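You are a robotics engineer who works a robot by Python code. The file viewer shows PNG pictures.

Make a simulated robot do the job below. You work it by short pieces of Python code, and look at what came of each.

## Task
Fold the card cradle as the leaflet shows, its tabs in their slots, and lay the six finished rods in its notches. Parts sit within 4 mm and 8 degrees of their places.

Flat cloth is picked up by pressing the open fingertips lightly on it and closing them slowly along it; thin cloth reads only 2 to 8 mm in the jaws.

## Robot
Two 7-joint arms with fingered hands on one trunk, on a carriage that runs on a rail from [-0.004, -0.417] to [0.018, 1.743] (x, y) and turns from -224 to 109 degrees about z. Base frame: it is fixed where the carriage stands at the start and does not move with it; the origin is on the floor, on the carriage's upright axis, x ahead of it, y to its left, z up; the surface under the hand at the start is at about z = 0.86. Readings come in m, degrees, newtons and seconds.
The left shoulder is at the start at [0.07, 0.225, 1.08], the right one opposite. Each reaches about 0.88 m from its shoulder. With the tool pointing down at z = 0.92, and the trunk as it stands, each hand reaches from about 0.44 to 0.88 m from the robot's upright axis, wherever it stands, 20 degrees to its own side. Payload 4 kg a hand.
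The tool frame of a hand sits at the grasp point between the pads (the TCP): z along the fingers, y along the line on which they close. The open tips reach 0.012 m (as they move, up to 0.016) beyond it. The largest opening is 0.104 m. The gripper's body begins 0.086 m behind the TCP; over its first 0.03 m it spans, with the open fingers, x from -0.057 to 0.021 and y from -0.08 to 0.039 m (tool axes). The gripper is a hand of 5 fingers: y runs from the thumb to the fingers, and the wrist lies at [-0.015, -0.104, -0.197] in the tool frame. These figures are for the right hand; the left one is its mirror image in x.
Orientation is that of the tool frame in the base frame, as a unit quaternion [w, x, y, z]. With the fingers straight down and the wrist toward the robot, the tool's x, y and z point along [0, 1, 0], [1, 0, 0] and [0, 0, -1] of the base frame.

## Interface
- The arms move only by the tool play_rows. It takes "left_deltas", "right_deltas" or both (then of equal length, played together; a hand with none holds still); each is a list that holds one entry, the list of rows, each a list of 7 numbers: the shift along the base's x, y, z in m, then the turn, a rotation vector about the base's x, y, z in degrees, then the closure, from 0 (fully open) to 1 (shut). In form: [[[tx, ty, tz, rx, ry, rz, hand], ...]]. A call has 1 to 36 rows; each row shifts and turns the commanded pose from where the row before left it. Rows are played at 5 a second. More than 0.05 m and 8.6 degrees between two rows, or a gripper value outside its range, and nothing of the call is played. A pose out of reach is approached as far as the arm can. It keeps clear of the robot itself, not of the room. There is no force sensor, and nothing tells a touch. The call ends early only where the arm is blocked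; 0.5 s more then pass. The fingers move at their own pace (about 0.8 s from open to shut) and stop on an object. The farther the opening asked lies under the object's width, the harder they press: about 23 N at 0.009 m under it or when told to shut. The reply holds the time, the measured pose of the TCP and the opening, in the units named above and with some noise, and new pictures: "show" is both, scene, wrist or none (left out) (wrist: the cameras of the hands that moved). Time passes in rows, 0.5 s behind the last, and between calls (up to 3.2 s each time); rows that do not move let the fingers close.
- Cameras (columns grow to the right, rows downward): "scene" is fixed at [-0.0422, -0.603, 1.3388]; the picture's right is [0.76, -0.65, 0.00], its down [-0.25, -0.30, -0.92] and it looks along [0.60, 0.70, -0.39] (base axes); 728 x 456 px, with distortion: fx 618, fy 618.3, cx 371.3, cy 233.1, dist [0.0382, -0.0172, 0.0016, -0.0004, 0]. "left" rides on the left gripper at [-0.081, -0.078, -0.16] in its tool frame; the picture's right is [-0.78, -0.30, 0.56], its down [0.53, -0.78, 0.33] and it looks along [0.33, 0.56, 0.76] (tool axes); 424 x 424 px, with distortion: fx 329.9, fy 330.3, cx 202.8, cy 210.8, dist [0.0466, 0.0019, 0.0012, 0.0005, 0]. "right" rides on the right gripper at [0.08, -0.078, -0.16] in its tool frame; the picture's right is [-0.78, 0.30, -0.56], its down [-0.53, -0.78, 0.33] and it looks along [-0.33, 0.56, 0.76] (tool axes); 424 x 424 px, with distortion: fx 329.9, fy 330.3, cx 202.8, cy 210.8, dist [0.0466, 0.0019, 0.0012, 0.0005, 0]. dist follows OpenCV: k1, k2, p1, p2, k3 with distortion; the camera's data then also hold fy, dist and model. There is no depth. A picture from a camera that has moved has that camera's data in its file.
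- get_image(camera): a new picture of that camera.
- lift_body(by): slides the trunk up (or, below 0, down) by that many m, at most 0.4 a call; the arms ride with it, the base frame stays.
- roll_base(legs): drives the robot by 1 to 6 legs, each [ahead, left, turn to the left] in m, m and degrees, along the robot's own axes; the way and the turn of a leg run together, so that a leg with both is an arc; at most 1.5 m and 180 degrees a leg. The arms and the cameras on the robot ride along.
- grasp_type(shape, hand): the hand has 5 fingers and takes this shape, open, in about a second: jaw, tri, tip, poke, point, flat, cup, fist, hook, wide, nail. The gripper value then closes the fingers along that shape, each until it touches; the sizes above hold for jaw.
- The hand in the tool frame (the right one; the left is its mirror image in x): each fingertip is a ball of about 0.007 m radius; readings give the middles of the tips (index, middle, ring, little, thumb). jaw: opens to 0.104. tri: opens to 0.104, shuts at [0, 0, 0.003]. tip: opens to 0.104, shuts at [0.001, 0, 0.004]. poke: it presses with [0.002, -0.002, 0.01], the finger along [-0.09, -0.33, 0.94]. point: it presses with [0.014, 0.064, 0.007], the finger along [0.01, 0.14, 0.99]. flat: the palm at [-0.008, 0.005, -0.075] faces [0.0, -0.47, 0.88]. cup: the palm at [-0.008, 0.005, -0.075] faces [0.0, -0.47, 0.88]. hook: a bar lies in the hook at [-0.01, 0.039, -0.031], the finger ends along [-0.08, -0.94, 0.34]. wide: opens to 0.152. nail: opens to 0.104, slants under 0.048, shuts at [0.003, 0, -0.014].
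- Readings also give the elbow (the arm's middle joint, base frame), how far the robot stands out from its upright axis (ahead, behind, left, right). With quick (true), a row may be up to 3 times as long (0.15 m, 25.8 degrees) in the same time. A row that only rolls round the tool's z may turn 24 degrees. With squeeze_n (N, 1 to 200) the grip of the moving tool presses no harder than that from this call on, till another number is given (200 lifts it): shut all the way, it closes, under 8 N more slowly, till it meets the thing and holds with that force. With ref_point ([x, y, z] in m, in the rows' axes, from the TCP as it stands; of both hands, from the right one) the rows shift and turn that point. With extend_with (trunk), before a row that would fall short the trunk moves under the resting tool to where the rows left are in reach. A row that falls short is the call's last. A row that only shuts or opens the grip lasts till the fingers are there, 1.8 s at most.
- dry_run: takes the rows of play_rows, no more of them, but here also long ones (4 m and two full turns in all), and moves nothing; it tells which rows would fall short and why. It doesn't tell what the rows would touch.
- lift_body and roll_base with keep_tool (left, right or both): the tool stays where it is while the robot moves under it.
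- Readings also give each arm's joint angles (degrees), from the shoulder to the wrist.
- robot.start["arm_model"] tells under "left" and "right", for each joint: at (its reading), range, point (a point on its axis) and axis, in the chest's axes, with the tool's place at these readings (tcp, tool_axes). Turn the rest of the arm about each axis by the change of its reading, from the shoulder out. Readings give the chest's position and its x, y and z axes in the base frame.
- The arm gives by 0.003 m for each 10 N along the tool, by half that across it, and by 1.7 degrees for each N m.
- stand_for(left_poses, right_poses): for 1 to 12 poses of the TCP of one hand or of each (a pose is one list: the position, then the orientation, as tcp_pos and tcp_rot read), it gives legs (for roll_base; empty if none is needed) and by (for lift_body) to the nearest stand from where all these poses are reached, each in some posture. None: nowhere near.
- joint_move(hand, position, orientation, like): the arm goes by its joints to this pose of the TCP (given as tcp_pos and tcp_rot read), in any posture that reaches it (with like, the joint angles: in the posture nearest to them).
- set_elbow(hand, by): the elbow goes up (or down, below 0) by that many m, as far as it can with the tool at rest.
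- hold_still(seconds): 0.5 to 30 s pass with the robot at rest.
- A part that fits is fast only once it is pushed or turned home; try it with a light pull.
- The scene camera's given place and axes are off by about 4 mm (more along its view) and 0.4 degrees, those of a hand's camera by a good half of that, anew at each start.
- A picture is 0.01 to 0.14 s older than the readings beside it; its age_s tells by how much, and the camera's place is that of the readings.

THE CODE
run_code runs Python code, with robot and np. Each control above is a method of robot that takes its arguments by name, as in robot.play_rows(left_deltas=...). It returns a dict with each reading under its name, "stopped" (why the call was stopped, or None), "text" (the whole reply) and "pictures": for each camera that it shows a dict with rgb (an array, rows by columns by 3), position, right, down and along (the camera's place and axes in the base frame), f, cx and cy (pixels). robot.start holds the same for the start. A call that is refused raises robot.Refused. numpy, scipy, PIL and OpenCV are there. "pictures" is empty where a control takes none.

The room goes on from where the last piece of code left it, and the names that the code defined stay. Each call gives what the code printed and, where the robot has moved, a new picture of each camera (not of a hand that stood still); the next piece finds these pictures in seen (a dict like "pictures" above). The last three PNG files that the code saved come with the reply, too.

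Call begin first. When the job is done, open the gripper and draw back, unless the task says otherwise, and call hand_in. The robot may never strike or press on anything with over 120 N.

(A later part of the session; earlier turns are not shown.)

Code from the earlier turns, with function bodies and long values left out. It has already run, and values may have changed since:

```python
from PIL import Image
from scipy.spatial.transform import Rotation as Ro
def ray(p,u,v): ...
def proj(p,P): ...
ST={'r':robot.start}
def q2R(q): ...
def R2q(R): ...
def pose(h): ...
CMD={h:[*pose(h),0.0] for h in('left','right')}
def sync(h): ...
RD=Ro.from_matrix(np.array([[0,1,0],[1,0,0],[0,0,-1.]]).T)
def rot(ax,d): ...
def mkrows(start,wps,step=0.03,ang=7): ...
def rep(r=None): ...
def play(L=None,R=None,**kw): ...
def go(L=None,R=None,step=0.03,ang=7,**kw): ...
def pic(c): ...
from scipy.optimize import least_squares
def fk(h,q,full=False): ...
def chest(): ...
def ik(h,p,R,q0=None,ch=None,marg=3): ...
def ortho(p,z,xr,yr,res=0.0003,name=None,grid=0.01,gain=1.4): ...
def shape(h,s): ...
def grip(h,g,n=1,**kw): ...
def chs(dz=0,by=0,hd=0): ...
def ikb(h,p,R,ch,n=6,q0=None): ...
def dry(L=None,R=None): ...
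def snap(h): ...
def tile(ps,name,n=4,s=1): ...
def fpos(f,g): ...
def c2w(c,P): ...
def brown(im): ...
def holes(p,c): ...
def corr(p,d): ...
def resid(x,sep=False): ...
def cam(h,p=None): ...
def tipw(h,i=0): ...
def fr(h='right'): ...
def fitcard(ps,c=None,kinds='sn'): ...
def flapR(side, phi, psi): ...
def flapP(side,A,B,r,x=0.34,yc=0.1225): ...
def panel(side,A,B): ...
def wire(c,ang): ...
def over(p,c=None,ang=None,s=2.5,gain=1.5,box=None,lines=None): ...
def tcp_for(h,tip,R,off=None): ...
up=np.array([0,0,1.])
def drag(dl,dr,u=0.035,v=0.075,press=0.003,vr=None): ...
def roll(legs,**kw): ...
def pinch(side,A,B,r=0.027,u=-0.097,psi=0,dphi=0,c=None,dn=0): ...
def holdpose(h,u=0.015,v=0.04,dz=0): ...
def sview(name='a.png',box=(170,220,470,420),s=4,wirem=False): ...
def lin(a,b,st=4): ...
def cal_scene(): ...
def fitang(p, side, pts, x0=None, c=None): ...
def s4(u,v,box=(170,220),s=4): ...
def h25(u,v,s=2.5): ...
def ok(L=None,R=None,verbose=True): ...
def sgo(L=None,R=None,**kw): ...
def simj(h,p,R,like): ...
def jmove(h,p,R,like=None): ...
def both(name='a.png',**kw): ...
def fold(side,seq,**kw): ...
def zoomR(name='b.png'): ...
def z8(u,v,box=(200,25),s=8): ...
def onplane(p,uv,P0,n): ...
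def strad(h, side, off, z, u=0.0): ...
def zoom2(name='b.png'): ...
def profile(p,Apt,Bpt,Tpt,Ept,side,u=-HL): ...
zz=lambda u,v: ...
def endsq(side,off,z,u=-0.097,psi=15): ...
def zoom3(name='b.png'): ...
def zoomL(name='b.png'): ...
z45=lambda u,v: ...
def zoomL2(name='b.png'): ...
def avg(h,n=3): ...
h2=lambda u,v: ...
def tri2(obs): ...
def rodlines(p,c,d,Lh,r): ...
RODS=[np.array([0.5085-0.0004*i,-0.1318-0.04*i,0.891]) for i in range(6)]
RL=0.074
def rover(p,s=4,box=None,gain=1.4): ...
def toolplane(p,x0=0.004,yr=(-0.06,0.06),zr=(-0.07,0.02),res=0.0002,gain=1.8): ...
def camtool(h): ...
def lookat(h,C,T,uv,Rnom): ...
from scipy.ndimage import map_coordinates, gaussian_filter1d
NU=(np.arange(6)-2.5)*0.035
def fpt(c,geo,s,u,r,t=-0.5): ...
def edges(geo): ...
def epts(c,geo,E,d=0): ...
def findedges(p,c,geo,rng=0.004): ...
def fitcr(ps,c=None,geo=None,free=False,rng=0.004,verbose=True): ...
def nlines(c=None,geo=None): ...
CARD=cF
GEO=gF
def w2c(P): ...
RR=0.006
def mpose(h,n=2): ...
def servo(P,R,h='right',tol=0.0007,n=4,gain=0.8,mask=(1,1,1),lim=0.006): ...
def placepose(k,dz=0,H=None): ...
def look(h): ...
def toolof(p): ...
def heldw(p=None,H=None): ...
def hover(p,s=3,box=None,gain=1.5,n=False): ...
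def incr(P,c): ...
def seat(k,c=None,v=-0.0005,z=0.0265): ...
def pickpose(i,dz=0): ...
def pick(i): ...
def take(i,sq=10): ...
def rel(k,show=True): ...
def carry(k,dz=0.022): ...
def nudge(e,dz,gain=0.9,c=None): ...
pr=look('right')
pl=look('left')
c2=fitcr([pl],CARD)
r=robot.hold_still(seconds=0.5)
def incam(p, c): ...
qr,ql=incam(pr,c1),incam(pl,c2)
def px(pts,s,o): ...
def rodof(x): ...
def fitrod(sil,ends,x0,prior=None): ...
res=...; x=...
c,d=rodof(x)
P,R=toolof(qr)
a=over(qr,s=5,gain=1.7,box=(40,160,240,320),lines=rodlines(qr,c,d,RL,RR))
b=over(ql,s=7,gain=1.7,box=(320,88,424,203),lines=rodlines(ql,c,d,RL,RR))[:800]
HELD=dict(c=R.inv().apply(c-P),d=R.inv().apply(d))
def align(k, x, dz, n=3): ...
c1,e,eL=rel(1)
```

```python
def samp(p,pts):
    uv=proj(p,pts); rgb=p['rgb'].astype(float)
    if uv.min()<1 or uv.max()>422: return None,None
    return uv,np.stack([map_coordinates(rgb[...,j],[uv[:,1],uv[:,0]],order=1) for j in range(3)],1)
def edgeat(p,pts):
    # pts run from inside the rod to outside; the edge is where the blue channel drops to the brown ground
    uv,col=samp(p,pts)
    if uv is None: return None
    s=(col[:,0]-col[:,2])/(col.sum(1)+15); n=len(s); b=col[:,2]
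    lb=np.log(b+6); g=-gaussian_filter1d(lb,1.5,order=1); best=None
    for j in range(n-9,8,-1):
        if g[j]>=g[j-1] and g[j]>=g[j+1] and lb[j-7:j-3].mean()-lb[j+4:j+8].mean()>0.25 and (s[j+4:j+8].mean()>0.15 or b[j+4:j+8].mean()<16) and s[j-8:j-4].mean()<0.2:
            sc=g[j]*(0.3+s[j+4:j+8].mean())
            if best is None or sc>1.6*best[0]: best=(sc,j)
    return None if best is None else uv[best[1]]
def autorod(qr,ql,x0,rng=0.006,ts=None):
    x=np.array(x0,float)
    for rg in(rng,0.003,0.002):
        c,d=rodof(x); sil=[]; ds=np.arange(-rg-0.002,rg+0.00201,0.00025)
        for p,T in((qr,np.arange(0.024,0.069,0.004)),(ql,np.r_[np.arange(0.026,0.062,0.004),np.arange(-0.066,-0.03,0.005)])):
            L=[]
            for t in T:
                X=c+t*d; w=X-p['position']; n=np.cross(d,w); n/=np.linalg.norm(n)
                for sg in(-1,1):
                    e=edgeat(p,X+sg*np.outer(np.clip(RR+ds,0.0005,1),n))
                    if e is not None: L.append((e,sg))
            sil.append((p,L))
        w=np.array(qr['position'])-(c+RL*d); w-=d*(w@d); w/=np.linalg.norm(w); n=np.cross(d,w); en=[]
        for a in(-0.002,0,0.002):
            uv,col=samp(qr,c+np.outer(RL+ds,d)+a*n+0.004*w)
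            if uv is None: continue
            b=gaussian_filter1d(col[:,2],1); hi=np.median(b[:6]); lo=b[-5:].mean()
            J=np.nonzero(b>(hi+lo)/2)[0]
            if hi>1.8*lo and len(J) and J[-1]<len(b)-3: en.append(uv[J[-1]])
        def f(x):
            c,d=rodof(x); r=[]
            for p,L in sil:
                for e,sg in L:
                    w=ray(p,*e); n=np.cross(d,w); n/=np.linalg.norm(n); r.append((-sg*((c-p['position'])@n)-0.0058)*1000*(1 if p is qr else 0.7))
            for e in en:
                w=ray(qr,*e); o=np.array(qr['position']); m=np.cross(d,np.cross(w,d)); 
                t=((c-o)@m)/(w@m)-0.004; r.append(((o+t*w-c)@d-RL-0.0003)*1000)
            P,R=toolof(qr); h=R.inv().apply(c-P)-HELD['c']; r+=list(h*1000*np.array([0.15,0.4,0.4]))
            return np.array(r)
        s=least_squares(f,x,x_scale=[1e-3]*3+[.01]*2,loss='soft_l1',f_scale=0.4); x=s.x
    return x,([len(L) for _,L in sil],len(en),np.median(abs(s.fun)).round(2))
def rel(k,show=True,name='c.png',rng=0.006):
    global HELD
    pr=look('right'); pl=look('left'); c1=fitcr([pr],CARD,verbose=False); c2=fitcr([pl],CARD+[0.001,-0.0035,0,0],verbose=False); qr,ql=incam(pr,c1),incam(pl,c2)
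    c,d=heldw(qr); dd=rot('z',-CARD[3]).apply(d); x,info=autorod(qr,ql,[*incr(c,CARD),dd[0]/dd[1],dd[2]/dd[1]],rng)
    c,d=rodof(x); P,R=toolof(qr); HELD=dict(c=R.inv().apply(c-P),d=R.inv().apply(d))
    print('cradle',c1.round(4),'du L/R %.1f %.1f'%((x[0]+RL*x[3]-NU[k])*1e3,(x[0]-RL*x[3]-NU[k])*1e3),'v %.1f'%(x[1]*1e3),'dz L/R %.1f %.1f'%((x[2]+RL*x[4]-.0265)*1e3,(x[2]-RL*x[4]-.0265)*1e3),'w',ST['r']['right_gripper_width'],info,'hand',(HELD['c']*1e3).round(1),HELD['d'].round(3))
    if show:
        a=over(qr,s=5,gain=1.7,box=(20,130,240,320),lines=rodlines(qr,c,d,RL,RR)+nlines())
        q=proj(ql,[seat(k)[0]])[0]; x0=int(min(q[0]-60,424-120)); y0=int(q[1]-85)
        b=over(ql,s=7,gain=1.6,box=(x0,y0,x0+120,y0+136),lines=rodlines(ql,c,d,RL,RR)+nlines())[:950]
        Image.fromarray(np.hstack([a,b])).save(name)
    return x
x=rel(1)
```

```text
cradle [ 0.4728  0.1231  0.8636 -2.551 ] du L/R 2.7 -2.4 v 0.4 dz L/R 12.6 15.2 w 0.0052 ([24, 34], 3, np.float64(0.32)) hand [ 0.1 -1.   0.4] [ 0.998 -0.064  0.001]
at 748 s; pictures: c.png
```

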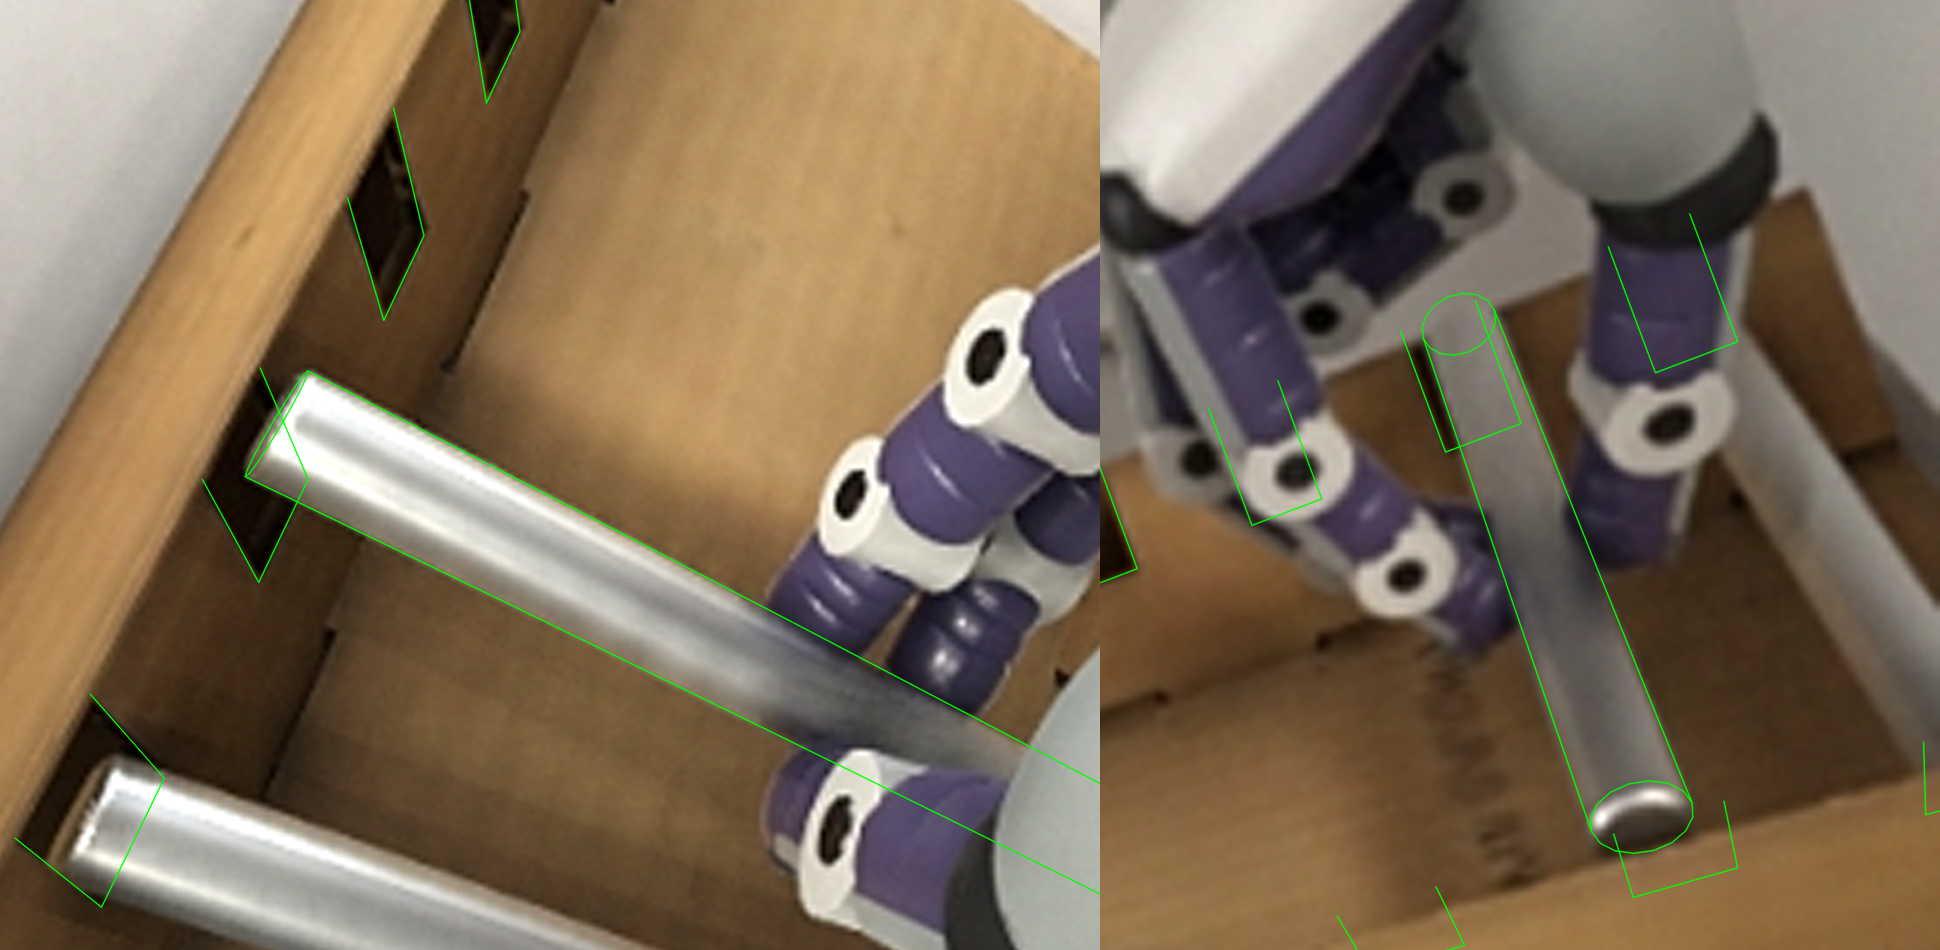

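```python
align(1,x,0.013,n=2); x=rel(1,show=False,rng=0.004)
align(1,x,0.006,n=1); x=rel(1,rng=0.004)
```

```text
cradle [ 0.4711  0.1227  0.8636 -2.6869] du L/R -0.6 0.1 v -0.2 dz L/R 12.0 13.8 w 0.0052 ([24, 34], 3, np.float64(0.29)) hand [ 0.2 -0.8  0.4] [ 0.998 -0.065  0.01 ]
cradle [ 0.4728  0.1231  0.8636 -2.7355] du L/R -0.7 -0.2 v -0.9 dz L/R 6.4 7.8 w 0.0052 ([24, 33], 3, np.float64(0.29)) hand [-0.2 -0.5  0.9] [ 0.998 -0.062  0.021]
at 750 s; pictures: scene, right, c.png
```

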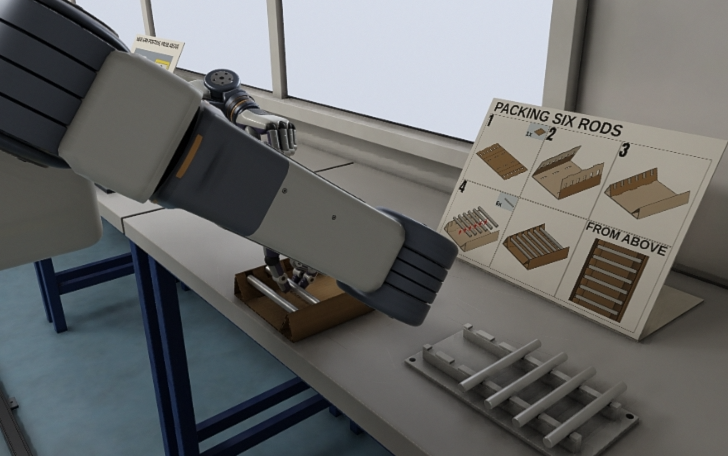

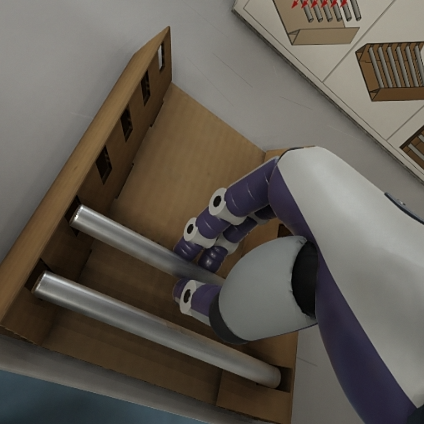

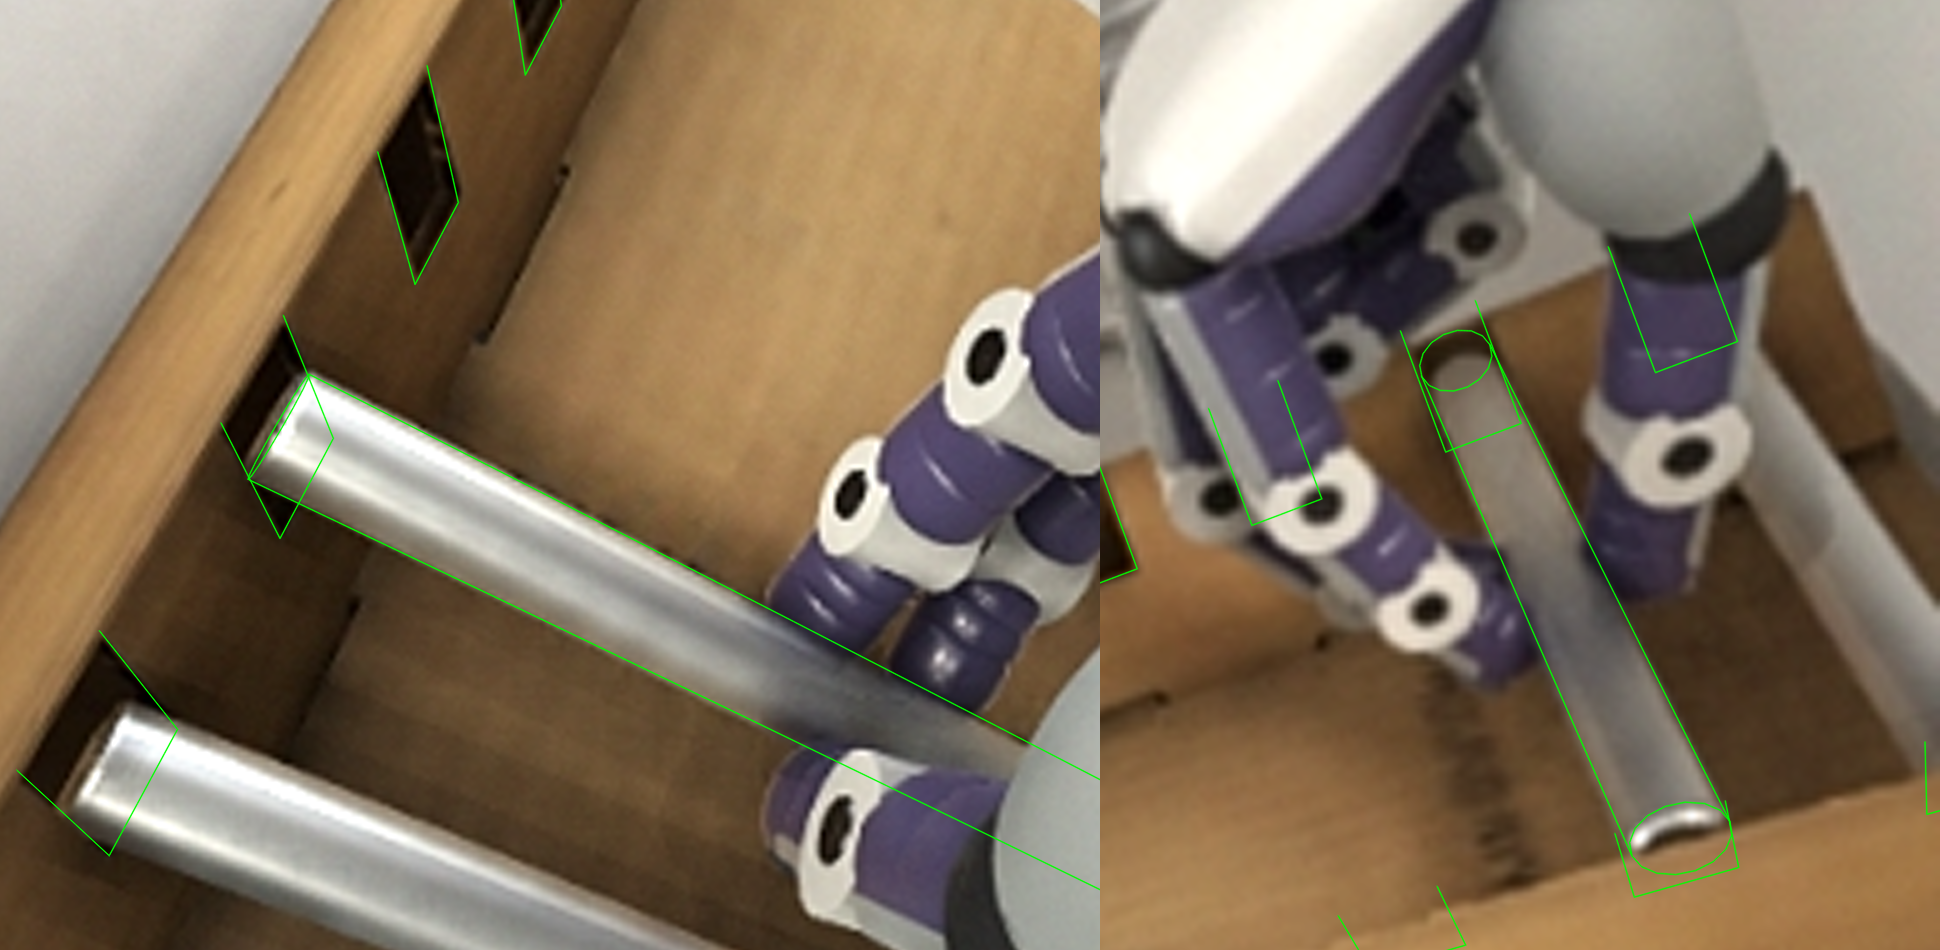

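```python
def setdown(k,x,dz=None):
    dz=(x[2]-0.0265-0.001) if dz is None else dz
    sh=rot('z',CARD[3]).apply([0.6*(NU[k]-x[0]),0.8*(-0.0005-x[1]),0])
    go(R=[(CMD['right'][0]+sh-dz*up,None,None,3),(None,None,None,1)])
    return rel(k,rng=0.003,name='c.png')
def release(k):
    go(R=[(None,None,0.88,1),(None,None,0.80,3),(None,None,0.80,1)]); p1=look('right')
    go(R=[(CMD['right'][0]+0.018*up,None)],step=0.006); go(R=[(CMD['right'][0]+0.035*up,None)],step=0.02)
    pr=look('right'); pl=look('left'); c1=fitcr([pr],CARD); c2=fitcr([pl],CARD+[0.001,-0.0035,0,0])
    a=over(pr,s=3.6,gain=1.6,box=(0,160,300,424),lines=sum([rodlines(pr,*seat(j,c1),RL,RR) for j in range(k+1)],[]))
    b=over(pl,s=4.8,gain=1.6,box=(224,70,424,270),lines=sum([rodlines(pl,*seat(j,c2),RL,RR) for j in range(k+1)],[]))
    n=min(len(a),len(b)); Image.fromarray(np.hstack([a[:n],b[:n]])).save('d.png')
x=setdown(1,x); release(1)
```

```text
cradle [ 0.4727  0.1224  0.8636 -2.6046] du L/R 2.6 -1.0 v -1.5 dz L/R -3.2 4.0 w 0.0057 ([24, 34], 3, np.float64(0.36)) hand [-0.9 -0.3  0.9] [ 0.998 -0.036  0.059]
cradle [ 0.473   0.1217  0.8636 -2.7121] [(11, 37)] med 0.24 
cradle [ 0.4744  0.1196  0.8636 -2.6616] [(39, 0)] med 0.12
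at 755 s; pictures: scene, right, c.png
```

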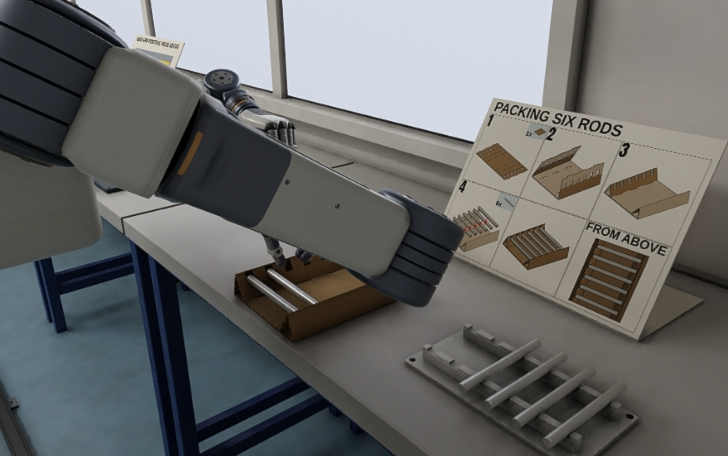

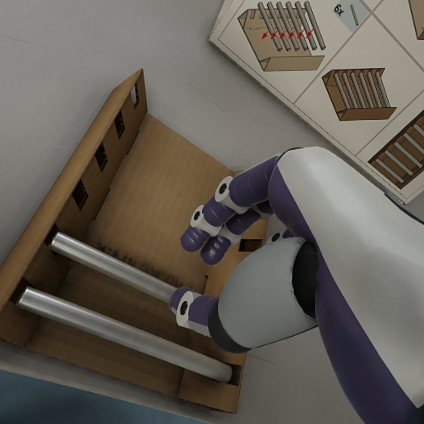

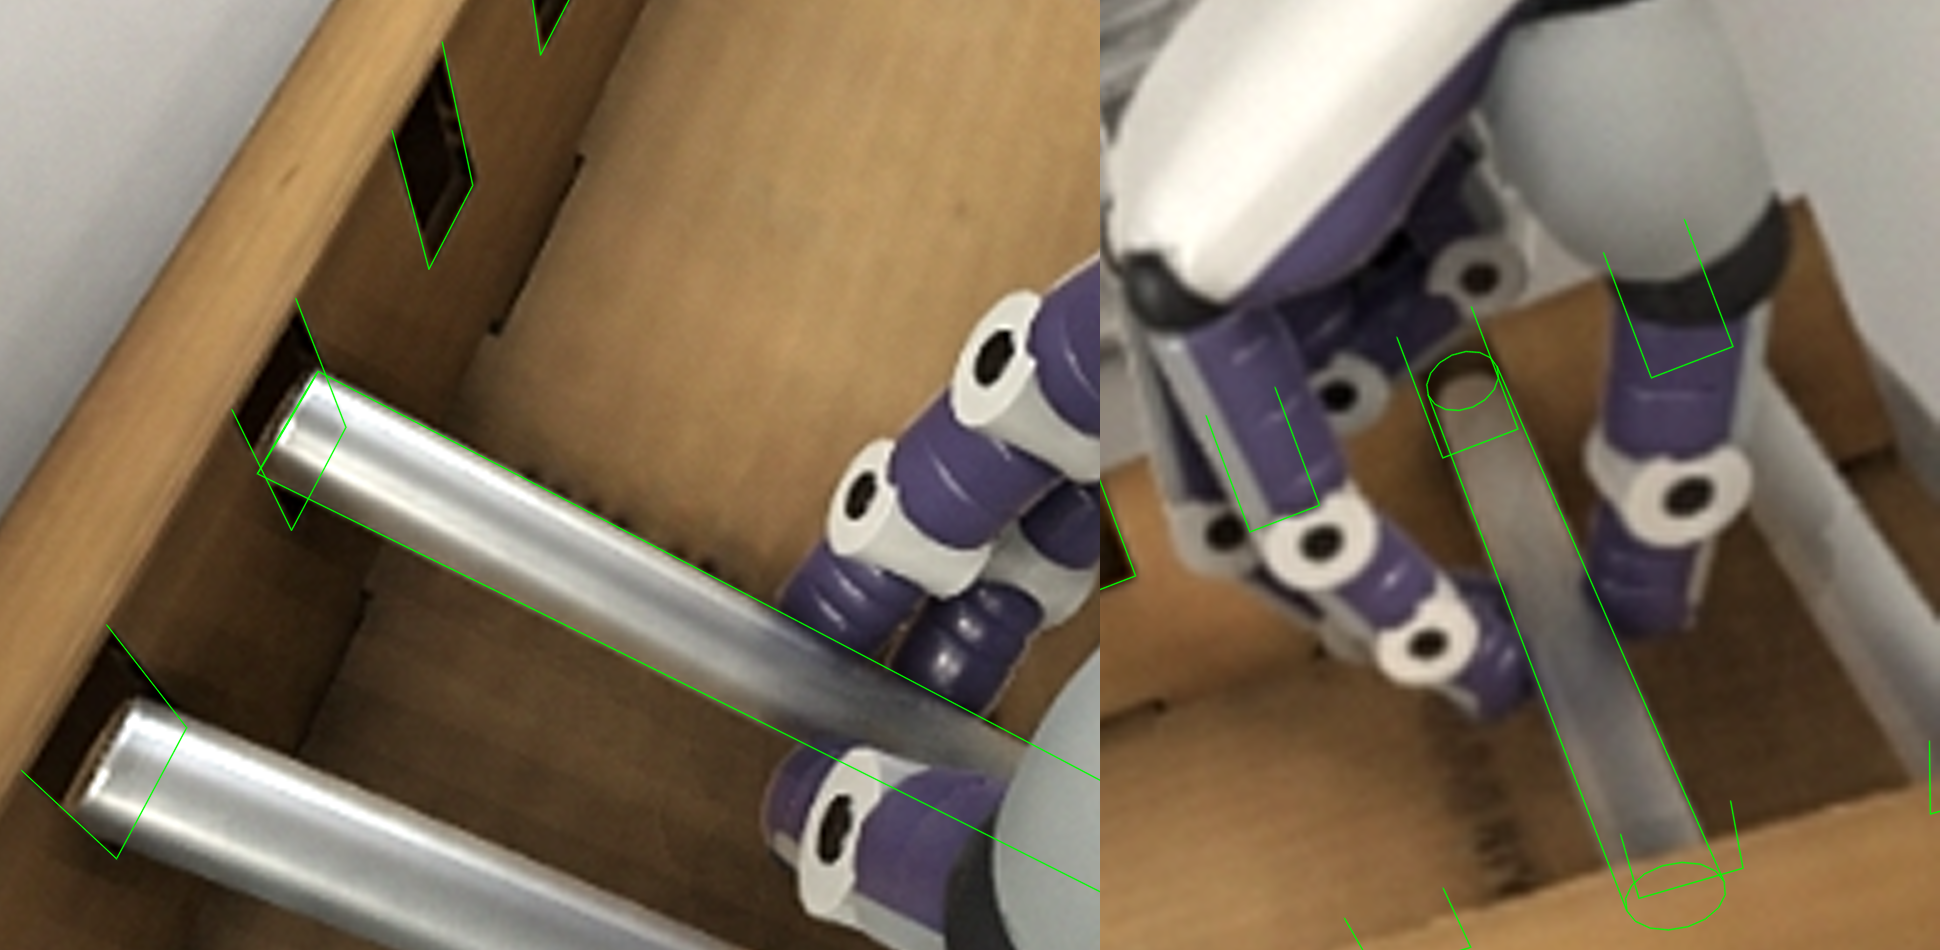

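```python
def check(k,name='d.png'):
    pr=look('right'); pl=look('left'); c1=fitcr([pr],CARD); c2=fitcr([pl],CARD+[0.001,-0.0035,0,0])
    a=over(pr,s=3.6,gain=1.6,box=(0,160,290,424),lines=sum([rodlines(pr,*seat(j,c1),RL,RR) for j in range(k+1)],[]))
    b=over(pl,s=4.6,gain=1.6,box=(224,70,424,280),lines=sum([rodlines(pl,*seat(j,c2),RL,RR) for j in range(k+1)],[]))
    n=min(len(a),len(b)); Image.fromarray(np.hstack([a[:n],b[:n]])).save(name)
def release(k):
    go(R=[(None,None,0.88,1),(None,None,0.80,3),(None,None,0.80,1)])
    go(R=[(CMD['right'][0]+0.018*up,None)],step=0.006); go(R=[(CMD['right'][0]+0.035*up,None)],step=0.02); check(k)
check(1)
RODS=[r-np.array([0.0006,0,0]) for r in RODS]
p=pick(2)
```

```text
cradle [ 0.473   0.1217  0.8636 -2.724 ] [(11, 37)] med 0.25 
cradle [ 0.4743  0.1197  0.8636 -2.6326] [(38, 0)] med 0.14 
servo 2 [-0.5 -1.2  0. ] [ 0.1  0.1 -0.3] cmd off [-0.3  3.8  0.8]
[0.2291, -0.4184, 1.1966]
at 762 s; pictures: scene, right, d.png, a.png
```

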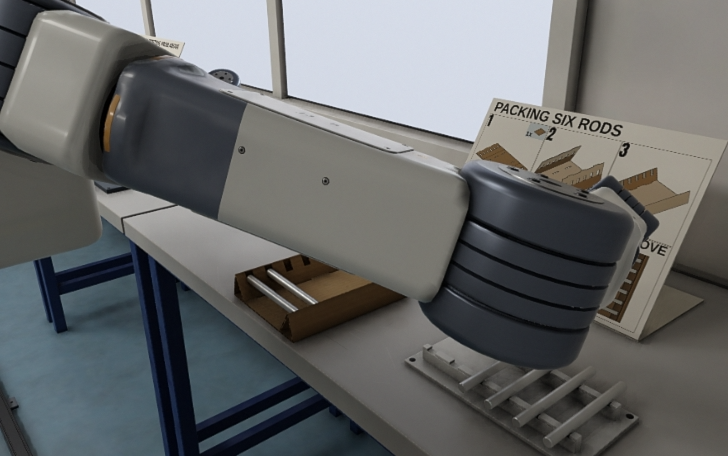

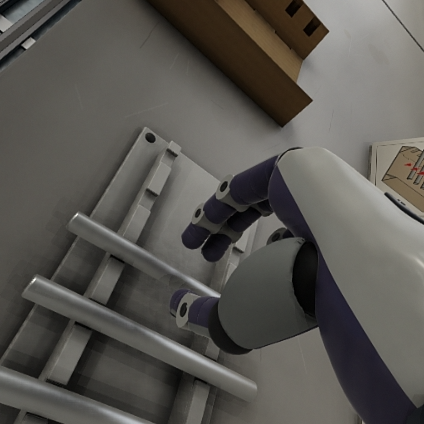

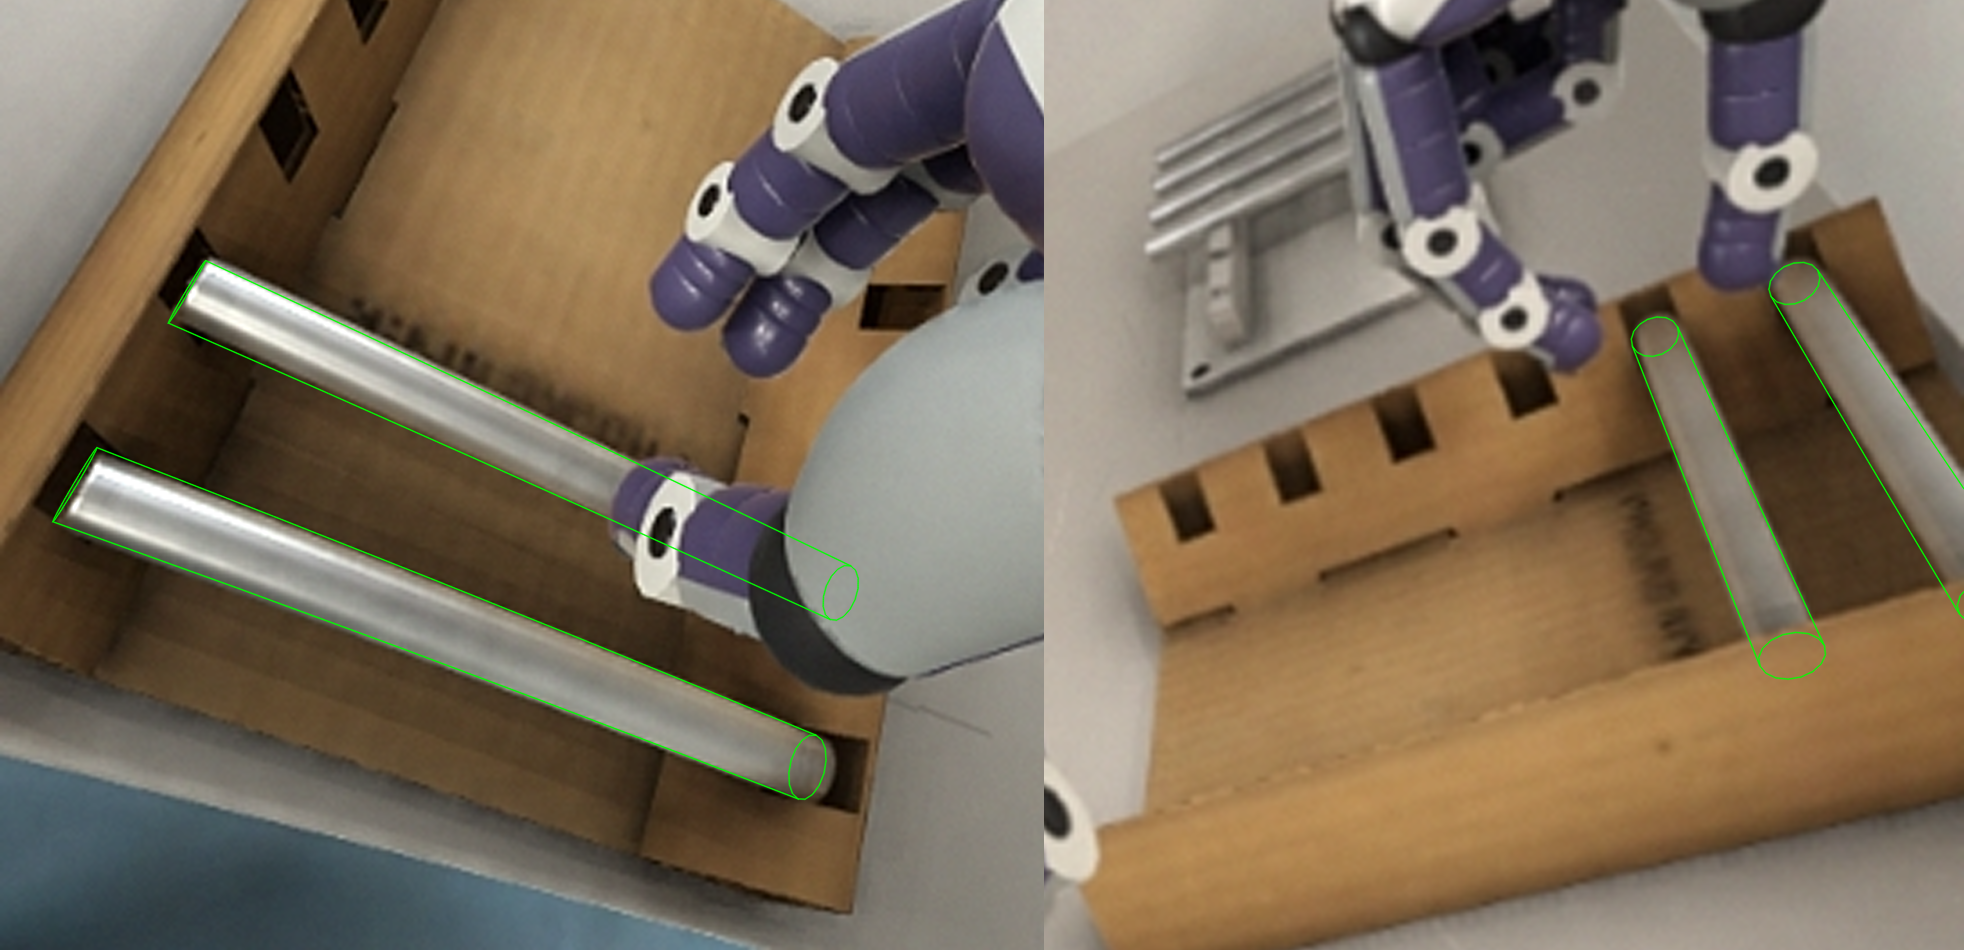

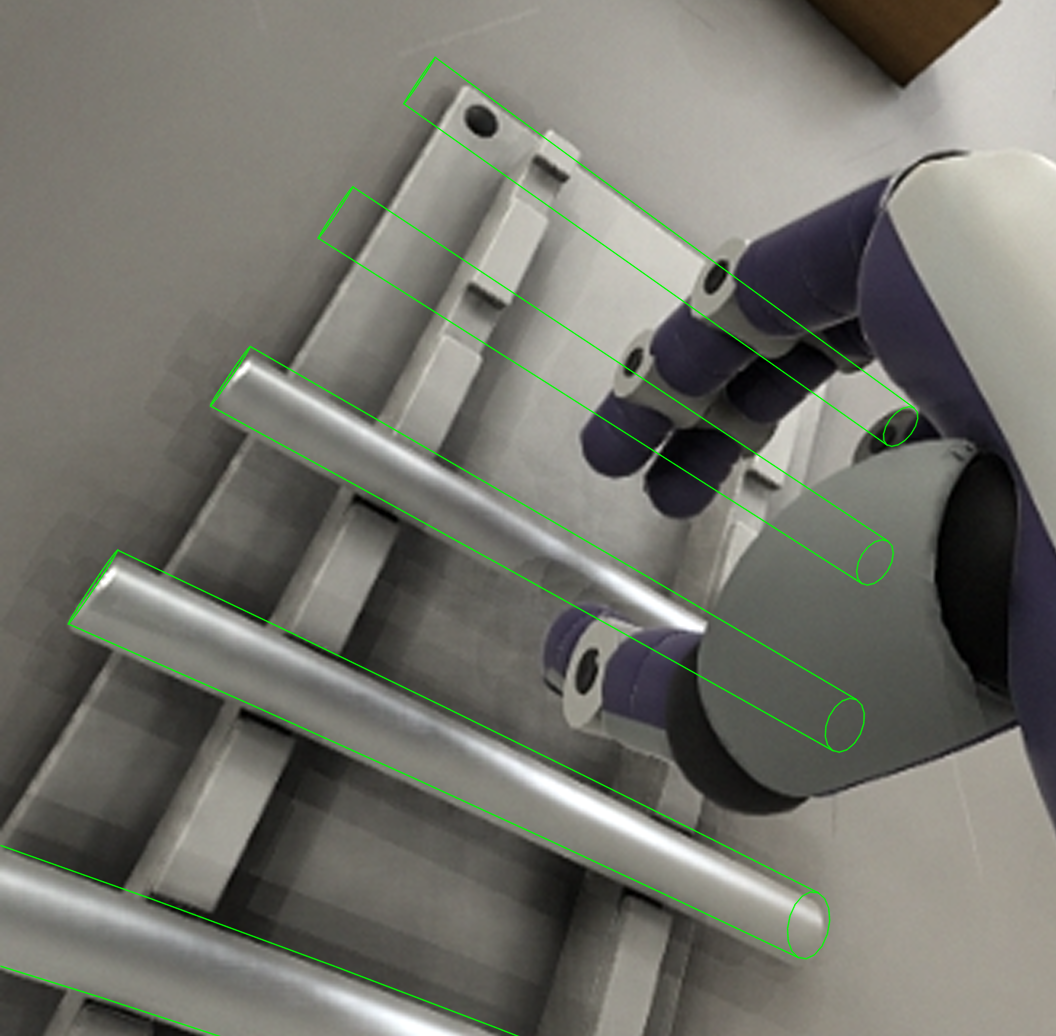

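```python
VT=0.0003
def autorod(qr,ql,x0,rng=0.006,ts=None):
    x=np.array(x0,float); high=x[2]-0.0265>0.017
    for rg in(rng,0.003,0.002):
        c,d=rodof(x); sil=[]; ds=np.arange(-rg-0.002,rg+0.00201,0.00025)
        for p,T in((qr,np.arange(0.024,0.069,0.004)),(ql,np.r_[np.arange(0.026,0.062,0.004),np.arange(-0.066,-0.03,0.005)])):
            L=[]
            for t in T:
                X=c+t*d; w=X-p['position']; n=np.cross(d,w); n/=np.linalg.norm(n)
                for sg in(-1,1):
                    e=edgeat(p,X+sg*np.outer(np.clip(RR+ds,0.0005,1),n))
                    if e is not None: L.append((e,sg))
            sil.append((p,L))
        w=np.array(qr['position'])-(c+RL*d); w-=d*(w@d); w/=np.linalg.norm(w); n=np.cross(d,w); en=[]
        for a in(-0.002,0,0.002):
            uv,col=samp(qr,c+np.outer(RL+ds,d)+a*n+0.004*w)
            if uv is None: continue
            b=gaussian_filter1d(col[:,2],1); hi=np.median(b[:6]); lo=b[-5:].mean()
            J=np.nonzero(b>(hi+lo)/2)[0]
            if hi>1.8*lo and len(J) and J[-1]<len(b)-3: en.append(uv[J[-1]])
        cap=[]
        if high:
            w=np.array(ql['position'])-(c+RL*d); w-=d*(w@d); w/=np.linalg.norm(w); n=np.cross(d,w)
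            for th in(-0.6,-0.3,0,0.3,0.6):
                m=-np.cos(th)*w+np.sin(th)*n; e=edgeat(ql,c+RL*d+np.outer(np.clip(RR+ds,0,1),m))
                if e is not None: cap.append(e)
        def f(x):
            c,d=rodof(x); r=[]
            for p,L in sil:
                for e,sg in L:
                    w=ray(p,*e); n=np.cross(d,w); n/=np.linalg.norm(n); r.append((-sg*((c-p['position'])@n)-0.0057)*1000*(1 if p is qr else 0.6))
            for e in en:
                w=ray(qr,*e); o=np.array(qr['position']); m=np.cross(d,np.cross(w,d)); 
                t=((c-o)@m)/(w@m)-0.004; r.append(((o+t*w-c)@d-RL-0.0003)*1000)
            for e in cap:
                w=ray(ql,*e); o=np.array(ql['position']); E=c+RL*d; X=o+w*((E-o)@d)/(w@d); r.append((np.linalg.norm(X-E)-0.0055)*1000)
            P,R=toolof(qr); h=R.inv().apply(c-P)-HELD['c']; r+=list(h*1000*np.array([0.15,0.4,0.5]))
            r+=[(R.inv().apply(d)[2]-HELD['d'][2])*74*(0.3 if high else 1.0)]*(1 if high else 6)
            return np.array(r)
        s=least_squares(f,x,x_scale=[1e-3]*3+[.01]*2,loss='soft_l1',f_scale=0.4); x=s.x
    return x,([len(L) for _,L in sil],len(en),len(cap),np.median(abs(s.fun)).round(2))
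def align(k,x,dz,n=3):
    c,d=rodof(x); v=rot('z',CARD[3]).apply([0,1,0]); D=Ro.from_rotvec(np.cross(d,v))
    tgt=c2w(CARD,[NU[k],VT,0.0265+dz]); p,Rr,_=CMD['right']; off=Rr.apply(HELD['c'])
    sh=tgt-c; p2=p+off-D.apply(off)
    go(R=[(p2+sh*[1,1,0],D*Rr,None,n)]+([(p2+sh,None,None,max(1,int(abs(sh[2])/0.004)))] if abs(sh[2])>3e-4 else [])+[(None,None,None,1)])
def setdown(k,x,dz=None):
    dz=(x[2]-0.0265-0.0005) if dz is None else dz
    sh=rot('z',CARD[3]).apply([0.6*(NU[k]-x[0]),0.8*(VT-x[1]),0])
    go(R=[(CMD['right'][0]+sh-dz*up,None,None,3),(None,None,None,1)])
    return rel(k,rng=0.003,name='c.png')
def carry(k,dz=0.023):
    P,R=placepose(k,dz); P=P+np.array([0,0.004,0.0015])
    go(R=[(np.r_[CMD['right'][0][:2],0.975],None)])
    sgo(R=[(np.array([0.49,-0.03,0.98]),rot('z',55)*RD),(np.r_[P[:2],0.965],R)],step=0.02,ang=6); go(R=[(P,R),(None,None,None,1)],step=0.012)
    return rel(k,rng=0.008)
HELD=dict(c=np.array([-0.0003,-0.001,0.0015]),d=np.array([1.,0,0]))
p=take(2); x=carry(2)
```

```text
servo 1 [-0.1 -0.6  0.1] [ 0.1  0.1 -0.3] cmd off [0.9 2.9 0.6]
w 0.0067 [[0.0091, 0.0093, 0.0038], [-0.0083, 0.0088, 0.0035], [-0.0248, -0.0068, -0.0617], [-0.0359, -0.0082, -0.0678], [0.0003, -0.0132, 0.0029]]
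w 0.007 [[0.0091, 0.0093, 0.0038], [-0.0087, 0.0075, 0.0035], [-0.025, -0.0052, -0.0651], [-0.0373, -0.0052, -0.0715], [0.0003, -0.0132, 0.0029]]
cradle [ 0.4734  0.1238  0.8636 -2.7653] du L/R -0.5 -1.2 v 0.5 dz L/R 26.6 28.2 w 0.0068 ([22, 13], 3, 2, np.float64(0.24)) hand [-0.2 -3.  -2. ] [1.    0.006 0.008]
at 776 s; pictures: scene, right, b.png, c.png
```

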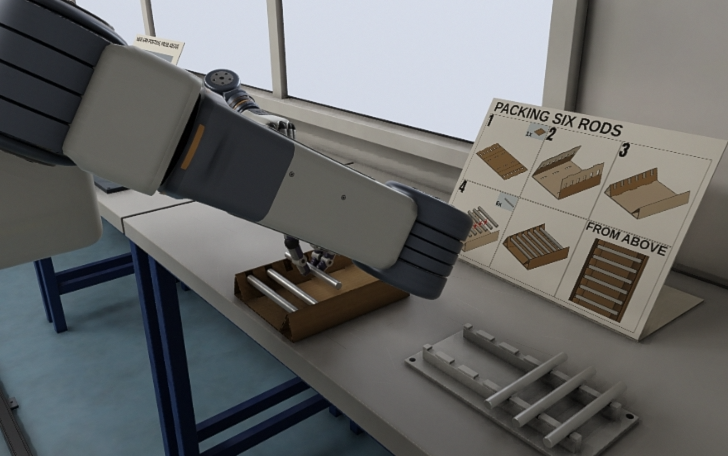

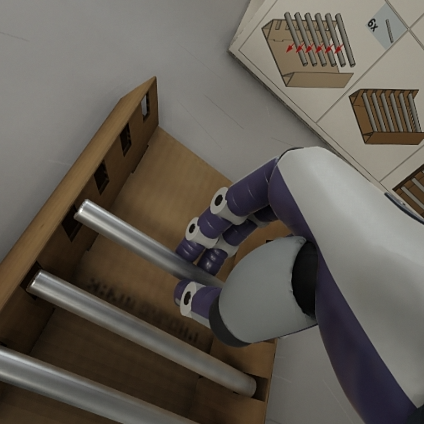

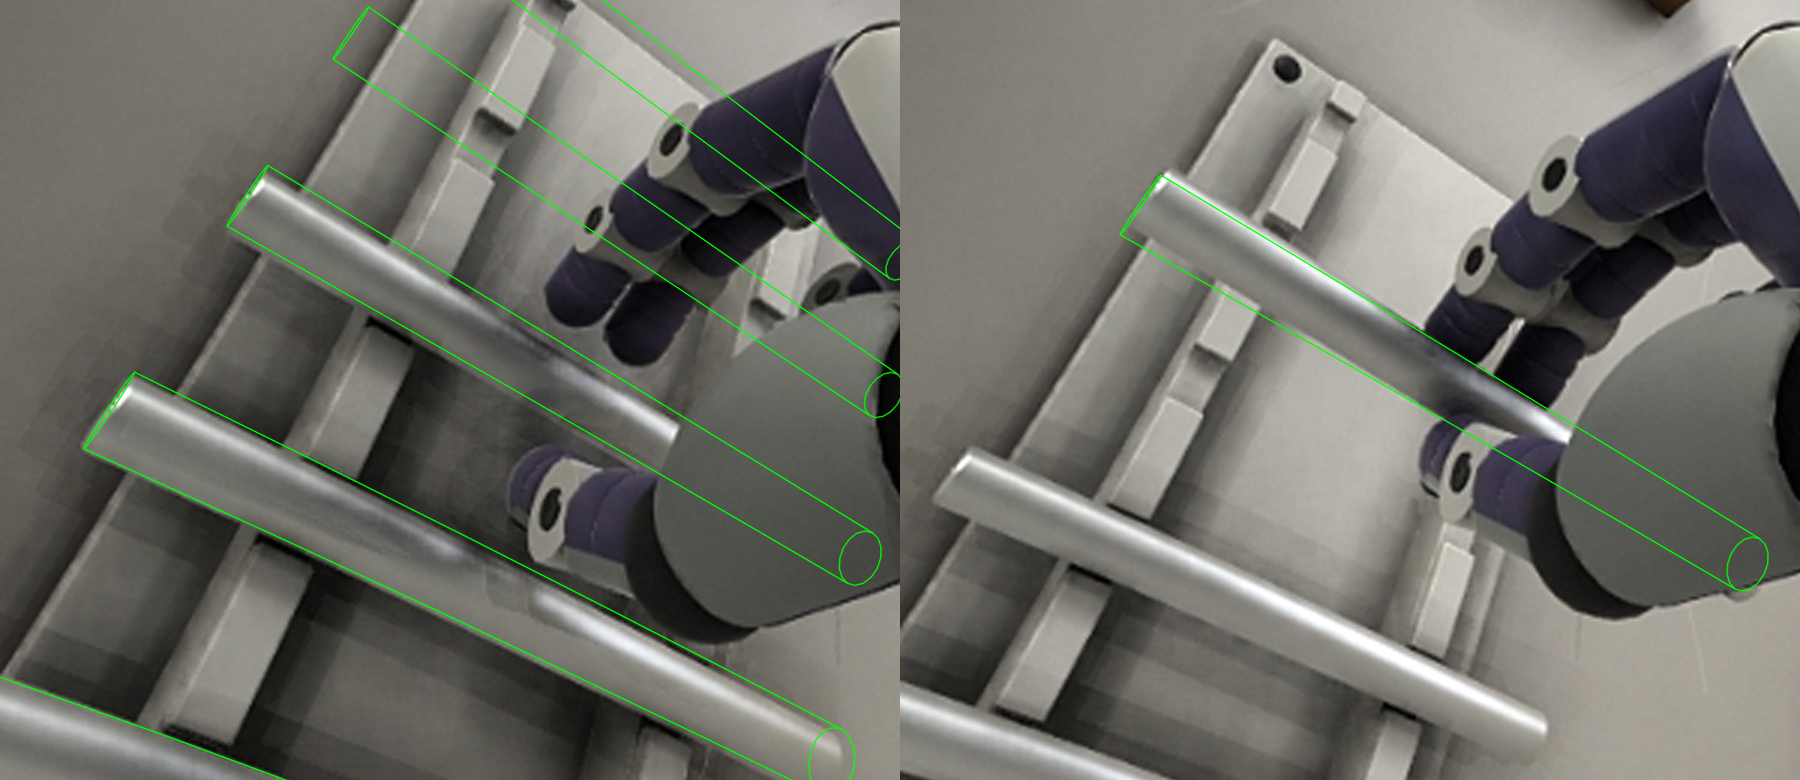

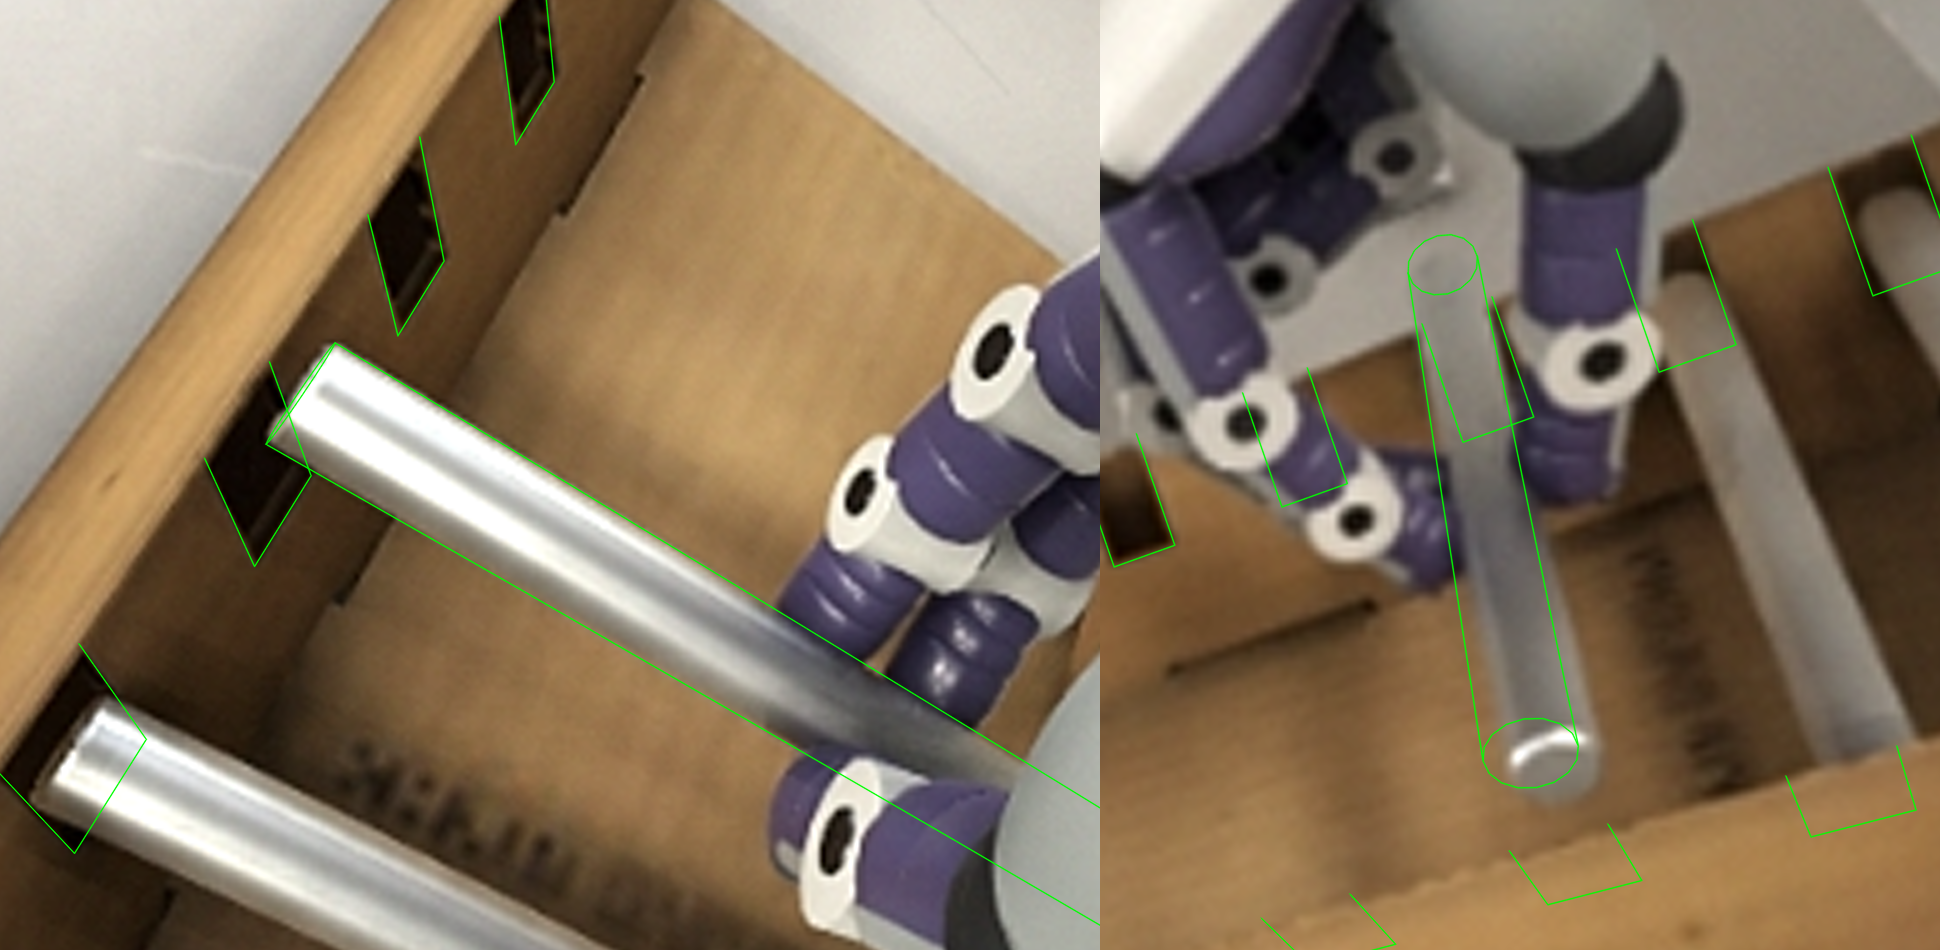

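```python
def fit2(p,c,wy=3.0,rng=0.003):
    c=np.array(c,float); y0=c[3]
    for rg in(rng,0.002):
        O=findedges(p,c,GEO,rg)
        if len(O)<4: return c,len(O)
        def f(x):
            cc=np.array([x[0],x[1],c[2],x[2]]); return np.r_[((proj(p,epts(cc,GEO,[o[0] for o in O]))-np.array([o[1] for o in O]))*np.array([o[2] for o in O])).sum(1),[(x[2]-y0)*wy]*3]
        s=least_squares(f,c[[0,1,3]],x_scale=[1e-3,1e-3,1],loss='soft_l1',f_scale=0.5); c[[0,1,3]]=s.x
    return c,len(O)
C2=np.array([0.4742,0.1196,0.8636,-2.6])
pl=look('left'); print(fitcr([pl],CARD+[0.001,-0.0035,0,0]),fit2(pl,C2),pl['position'])
def rel(k,show=True,name='c.png',rng=0.006):
    global HELD
    pr=look('right'); pl=look('left'); c1,n1=fit2(pr,CARD,1.5,0.004); c2,n2=fit2(pl,C2); qr,ql=incam(pr,c1),incam(pl,c2)
    c,d=heldw(qr); dd=rot('z',-CARD[3]).apply(d); x,info=autorod(qr,ql,[*incr(c,CARD),dd[0]/dd[1],dd[2]/dd[1]],rng)
    c,d=rodof(x); P,R=toolof(qr); HELD=dict(c=R.inv().apply(c-P),d=R.inv().apply(d))
    print('cradle',c1.round(4),c2.round(4),n1,n2,'du L/R %.1f %.1f'%((x[0]+RL*x[3]-NU[k])*1e3,(x[0]-RL*x[3]-NU[k])*1e3),'v %.1f'%(x[1]*1e3),'dz L/R %.1f %.1f'%((x[2]+RL*x[4]-.0265)*1e3,(x[2]-RL*x[4]-.0265)*1e3),'w',ST['r']['right_gripper_width'],info,'hand',(HELD['c']*1e3).round(1),HELD['d'].round(3))
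    if show:
        a=over(qr,s=5,gain=1.5,box=(20,130,240,320),lines=rodlines(qr,c,d,RL,RR)+nlines())
        q=proj(ql,[seat(k)[0]])[0]; x0=int(min(q[0]-60,424-120)); y0=int(q[1]-85)
        b=over(ql,s=7,gain=1.6,box=(x0,y0,x0+120,y0+136),lines=rodlines(ql,c,d,RL,RR)+nlines())[:950]
        Image.fromarray(np.hstack([a,b])).save(name)
    return x
HELD=dict(c=np.array([-0.0003,-0.001,0.0015]),d=np.array([1.,0,0]))
x=rel(2,rng=0.005)
```

```text
cradle [ 0.4765  0.1218  0.8636 -4.2135] [(21, 0)] med 0.22 
[ 0.4765  0.1218  0.8636 -4.2135] (array([ 0.4741,  0.1201,  0.8636, -2.6118]), 22) [0.4496 0.4692 1.1206]
cradle [ 0.4734  0.1238  0.8636 -2.756 ] [ 0.4741  0.1202  0.8636 -2.6119] 38 23 du L/R 2.1 -0.5 v 0.4 dz L/R 20.5 28.8 w 0.0068 ([19, 24], 3, 5, np.float64(0.33)) hand [-0.4 -1.4  0.8] [0.998 0.018 0.053]
at 776 s; pictures: c.png
```

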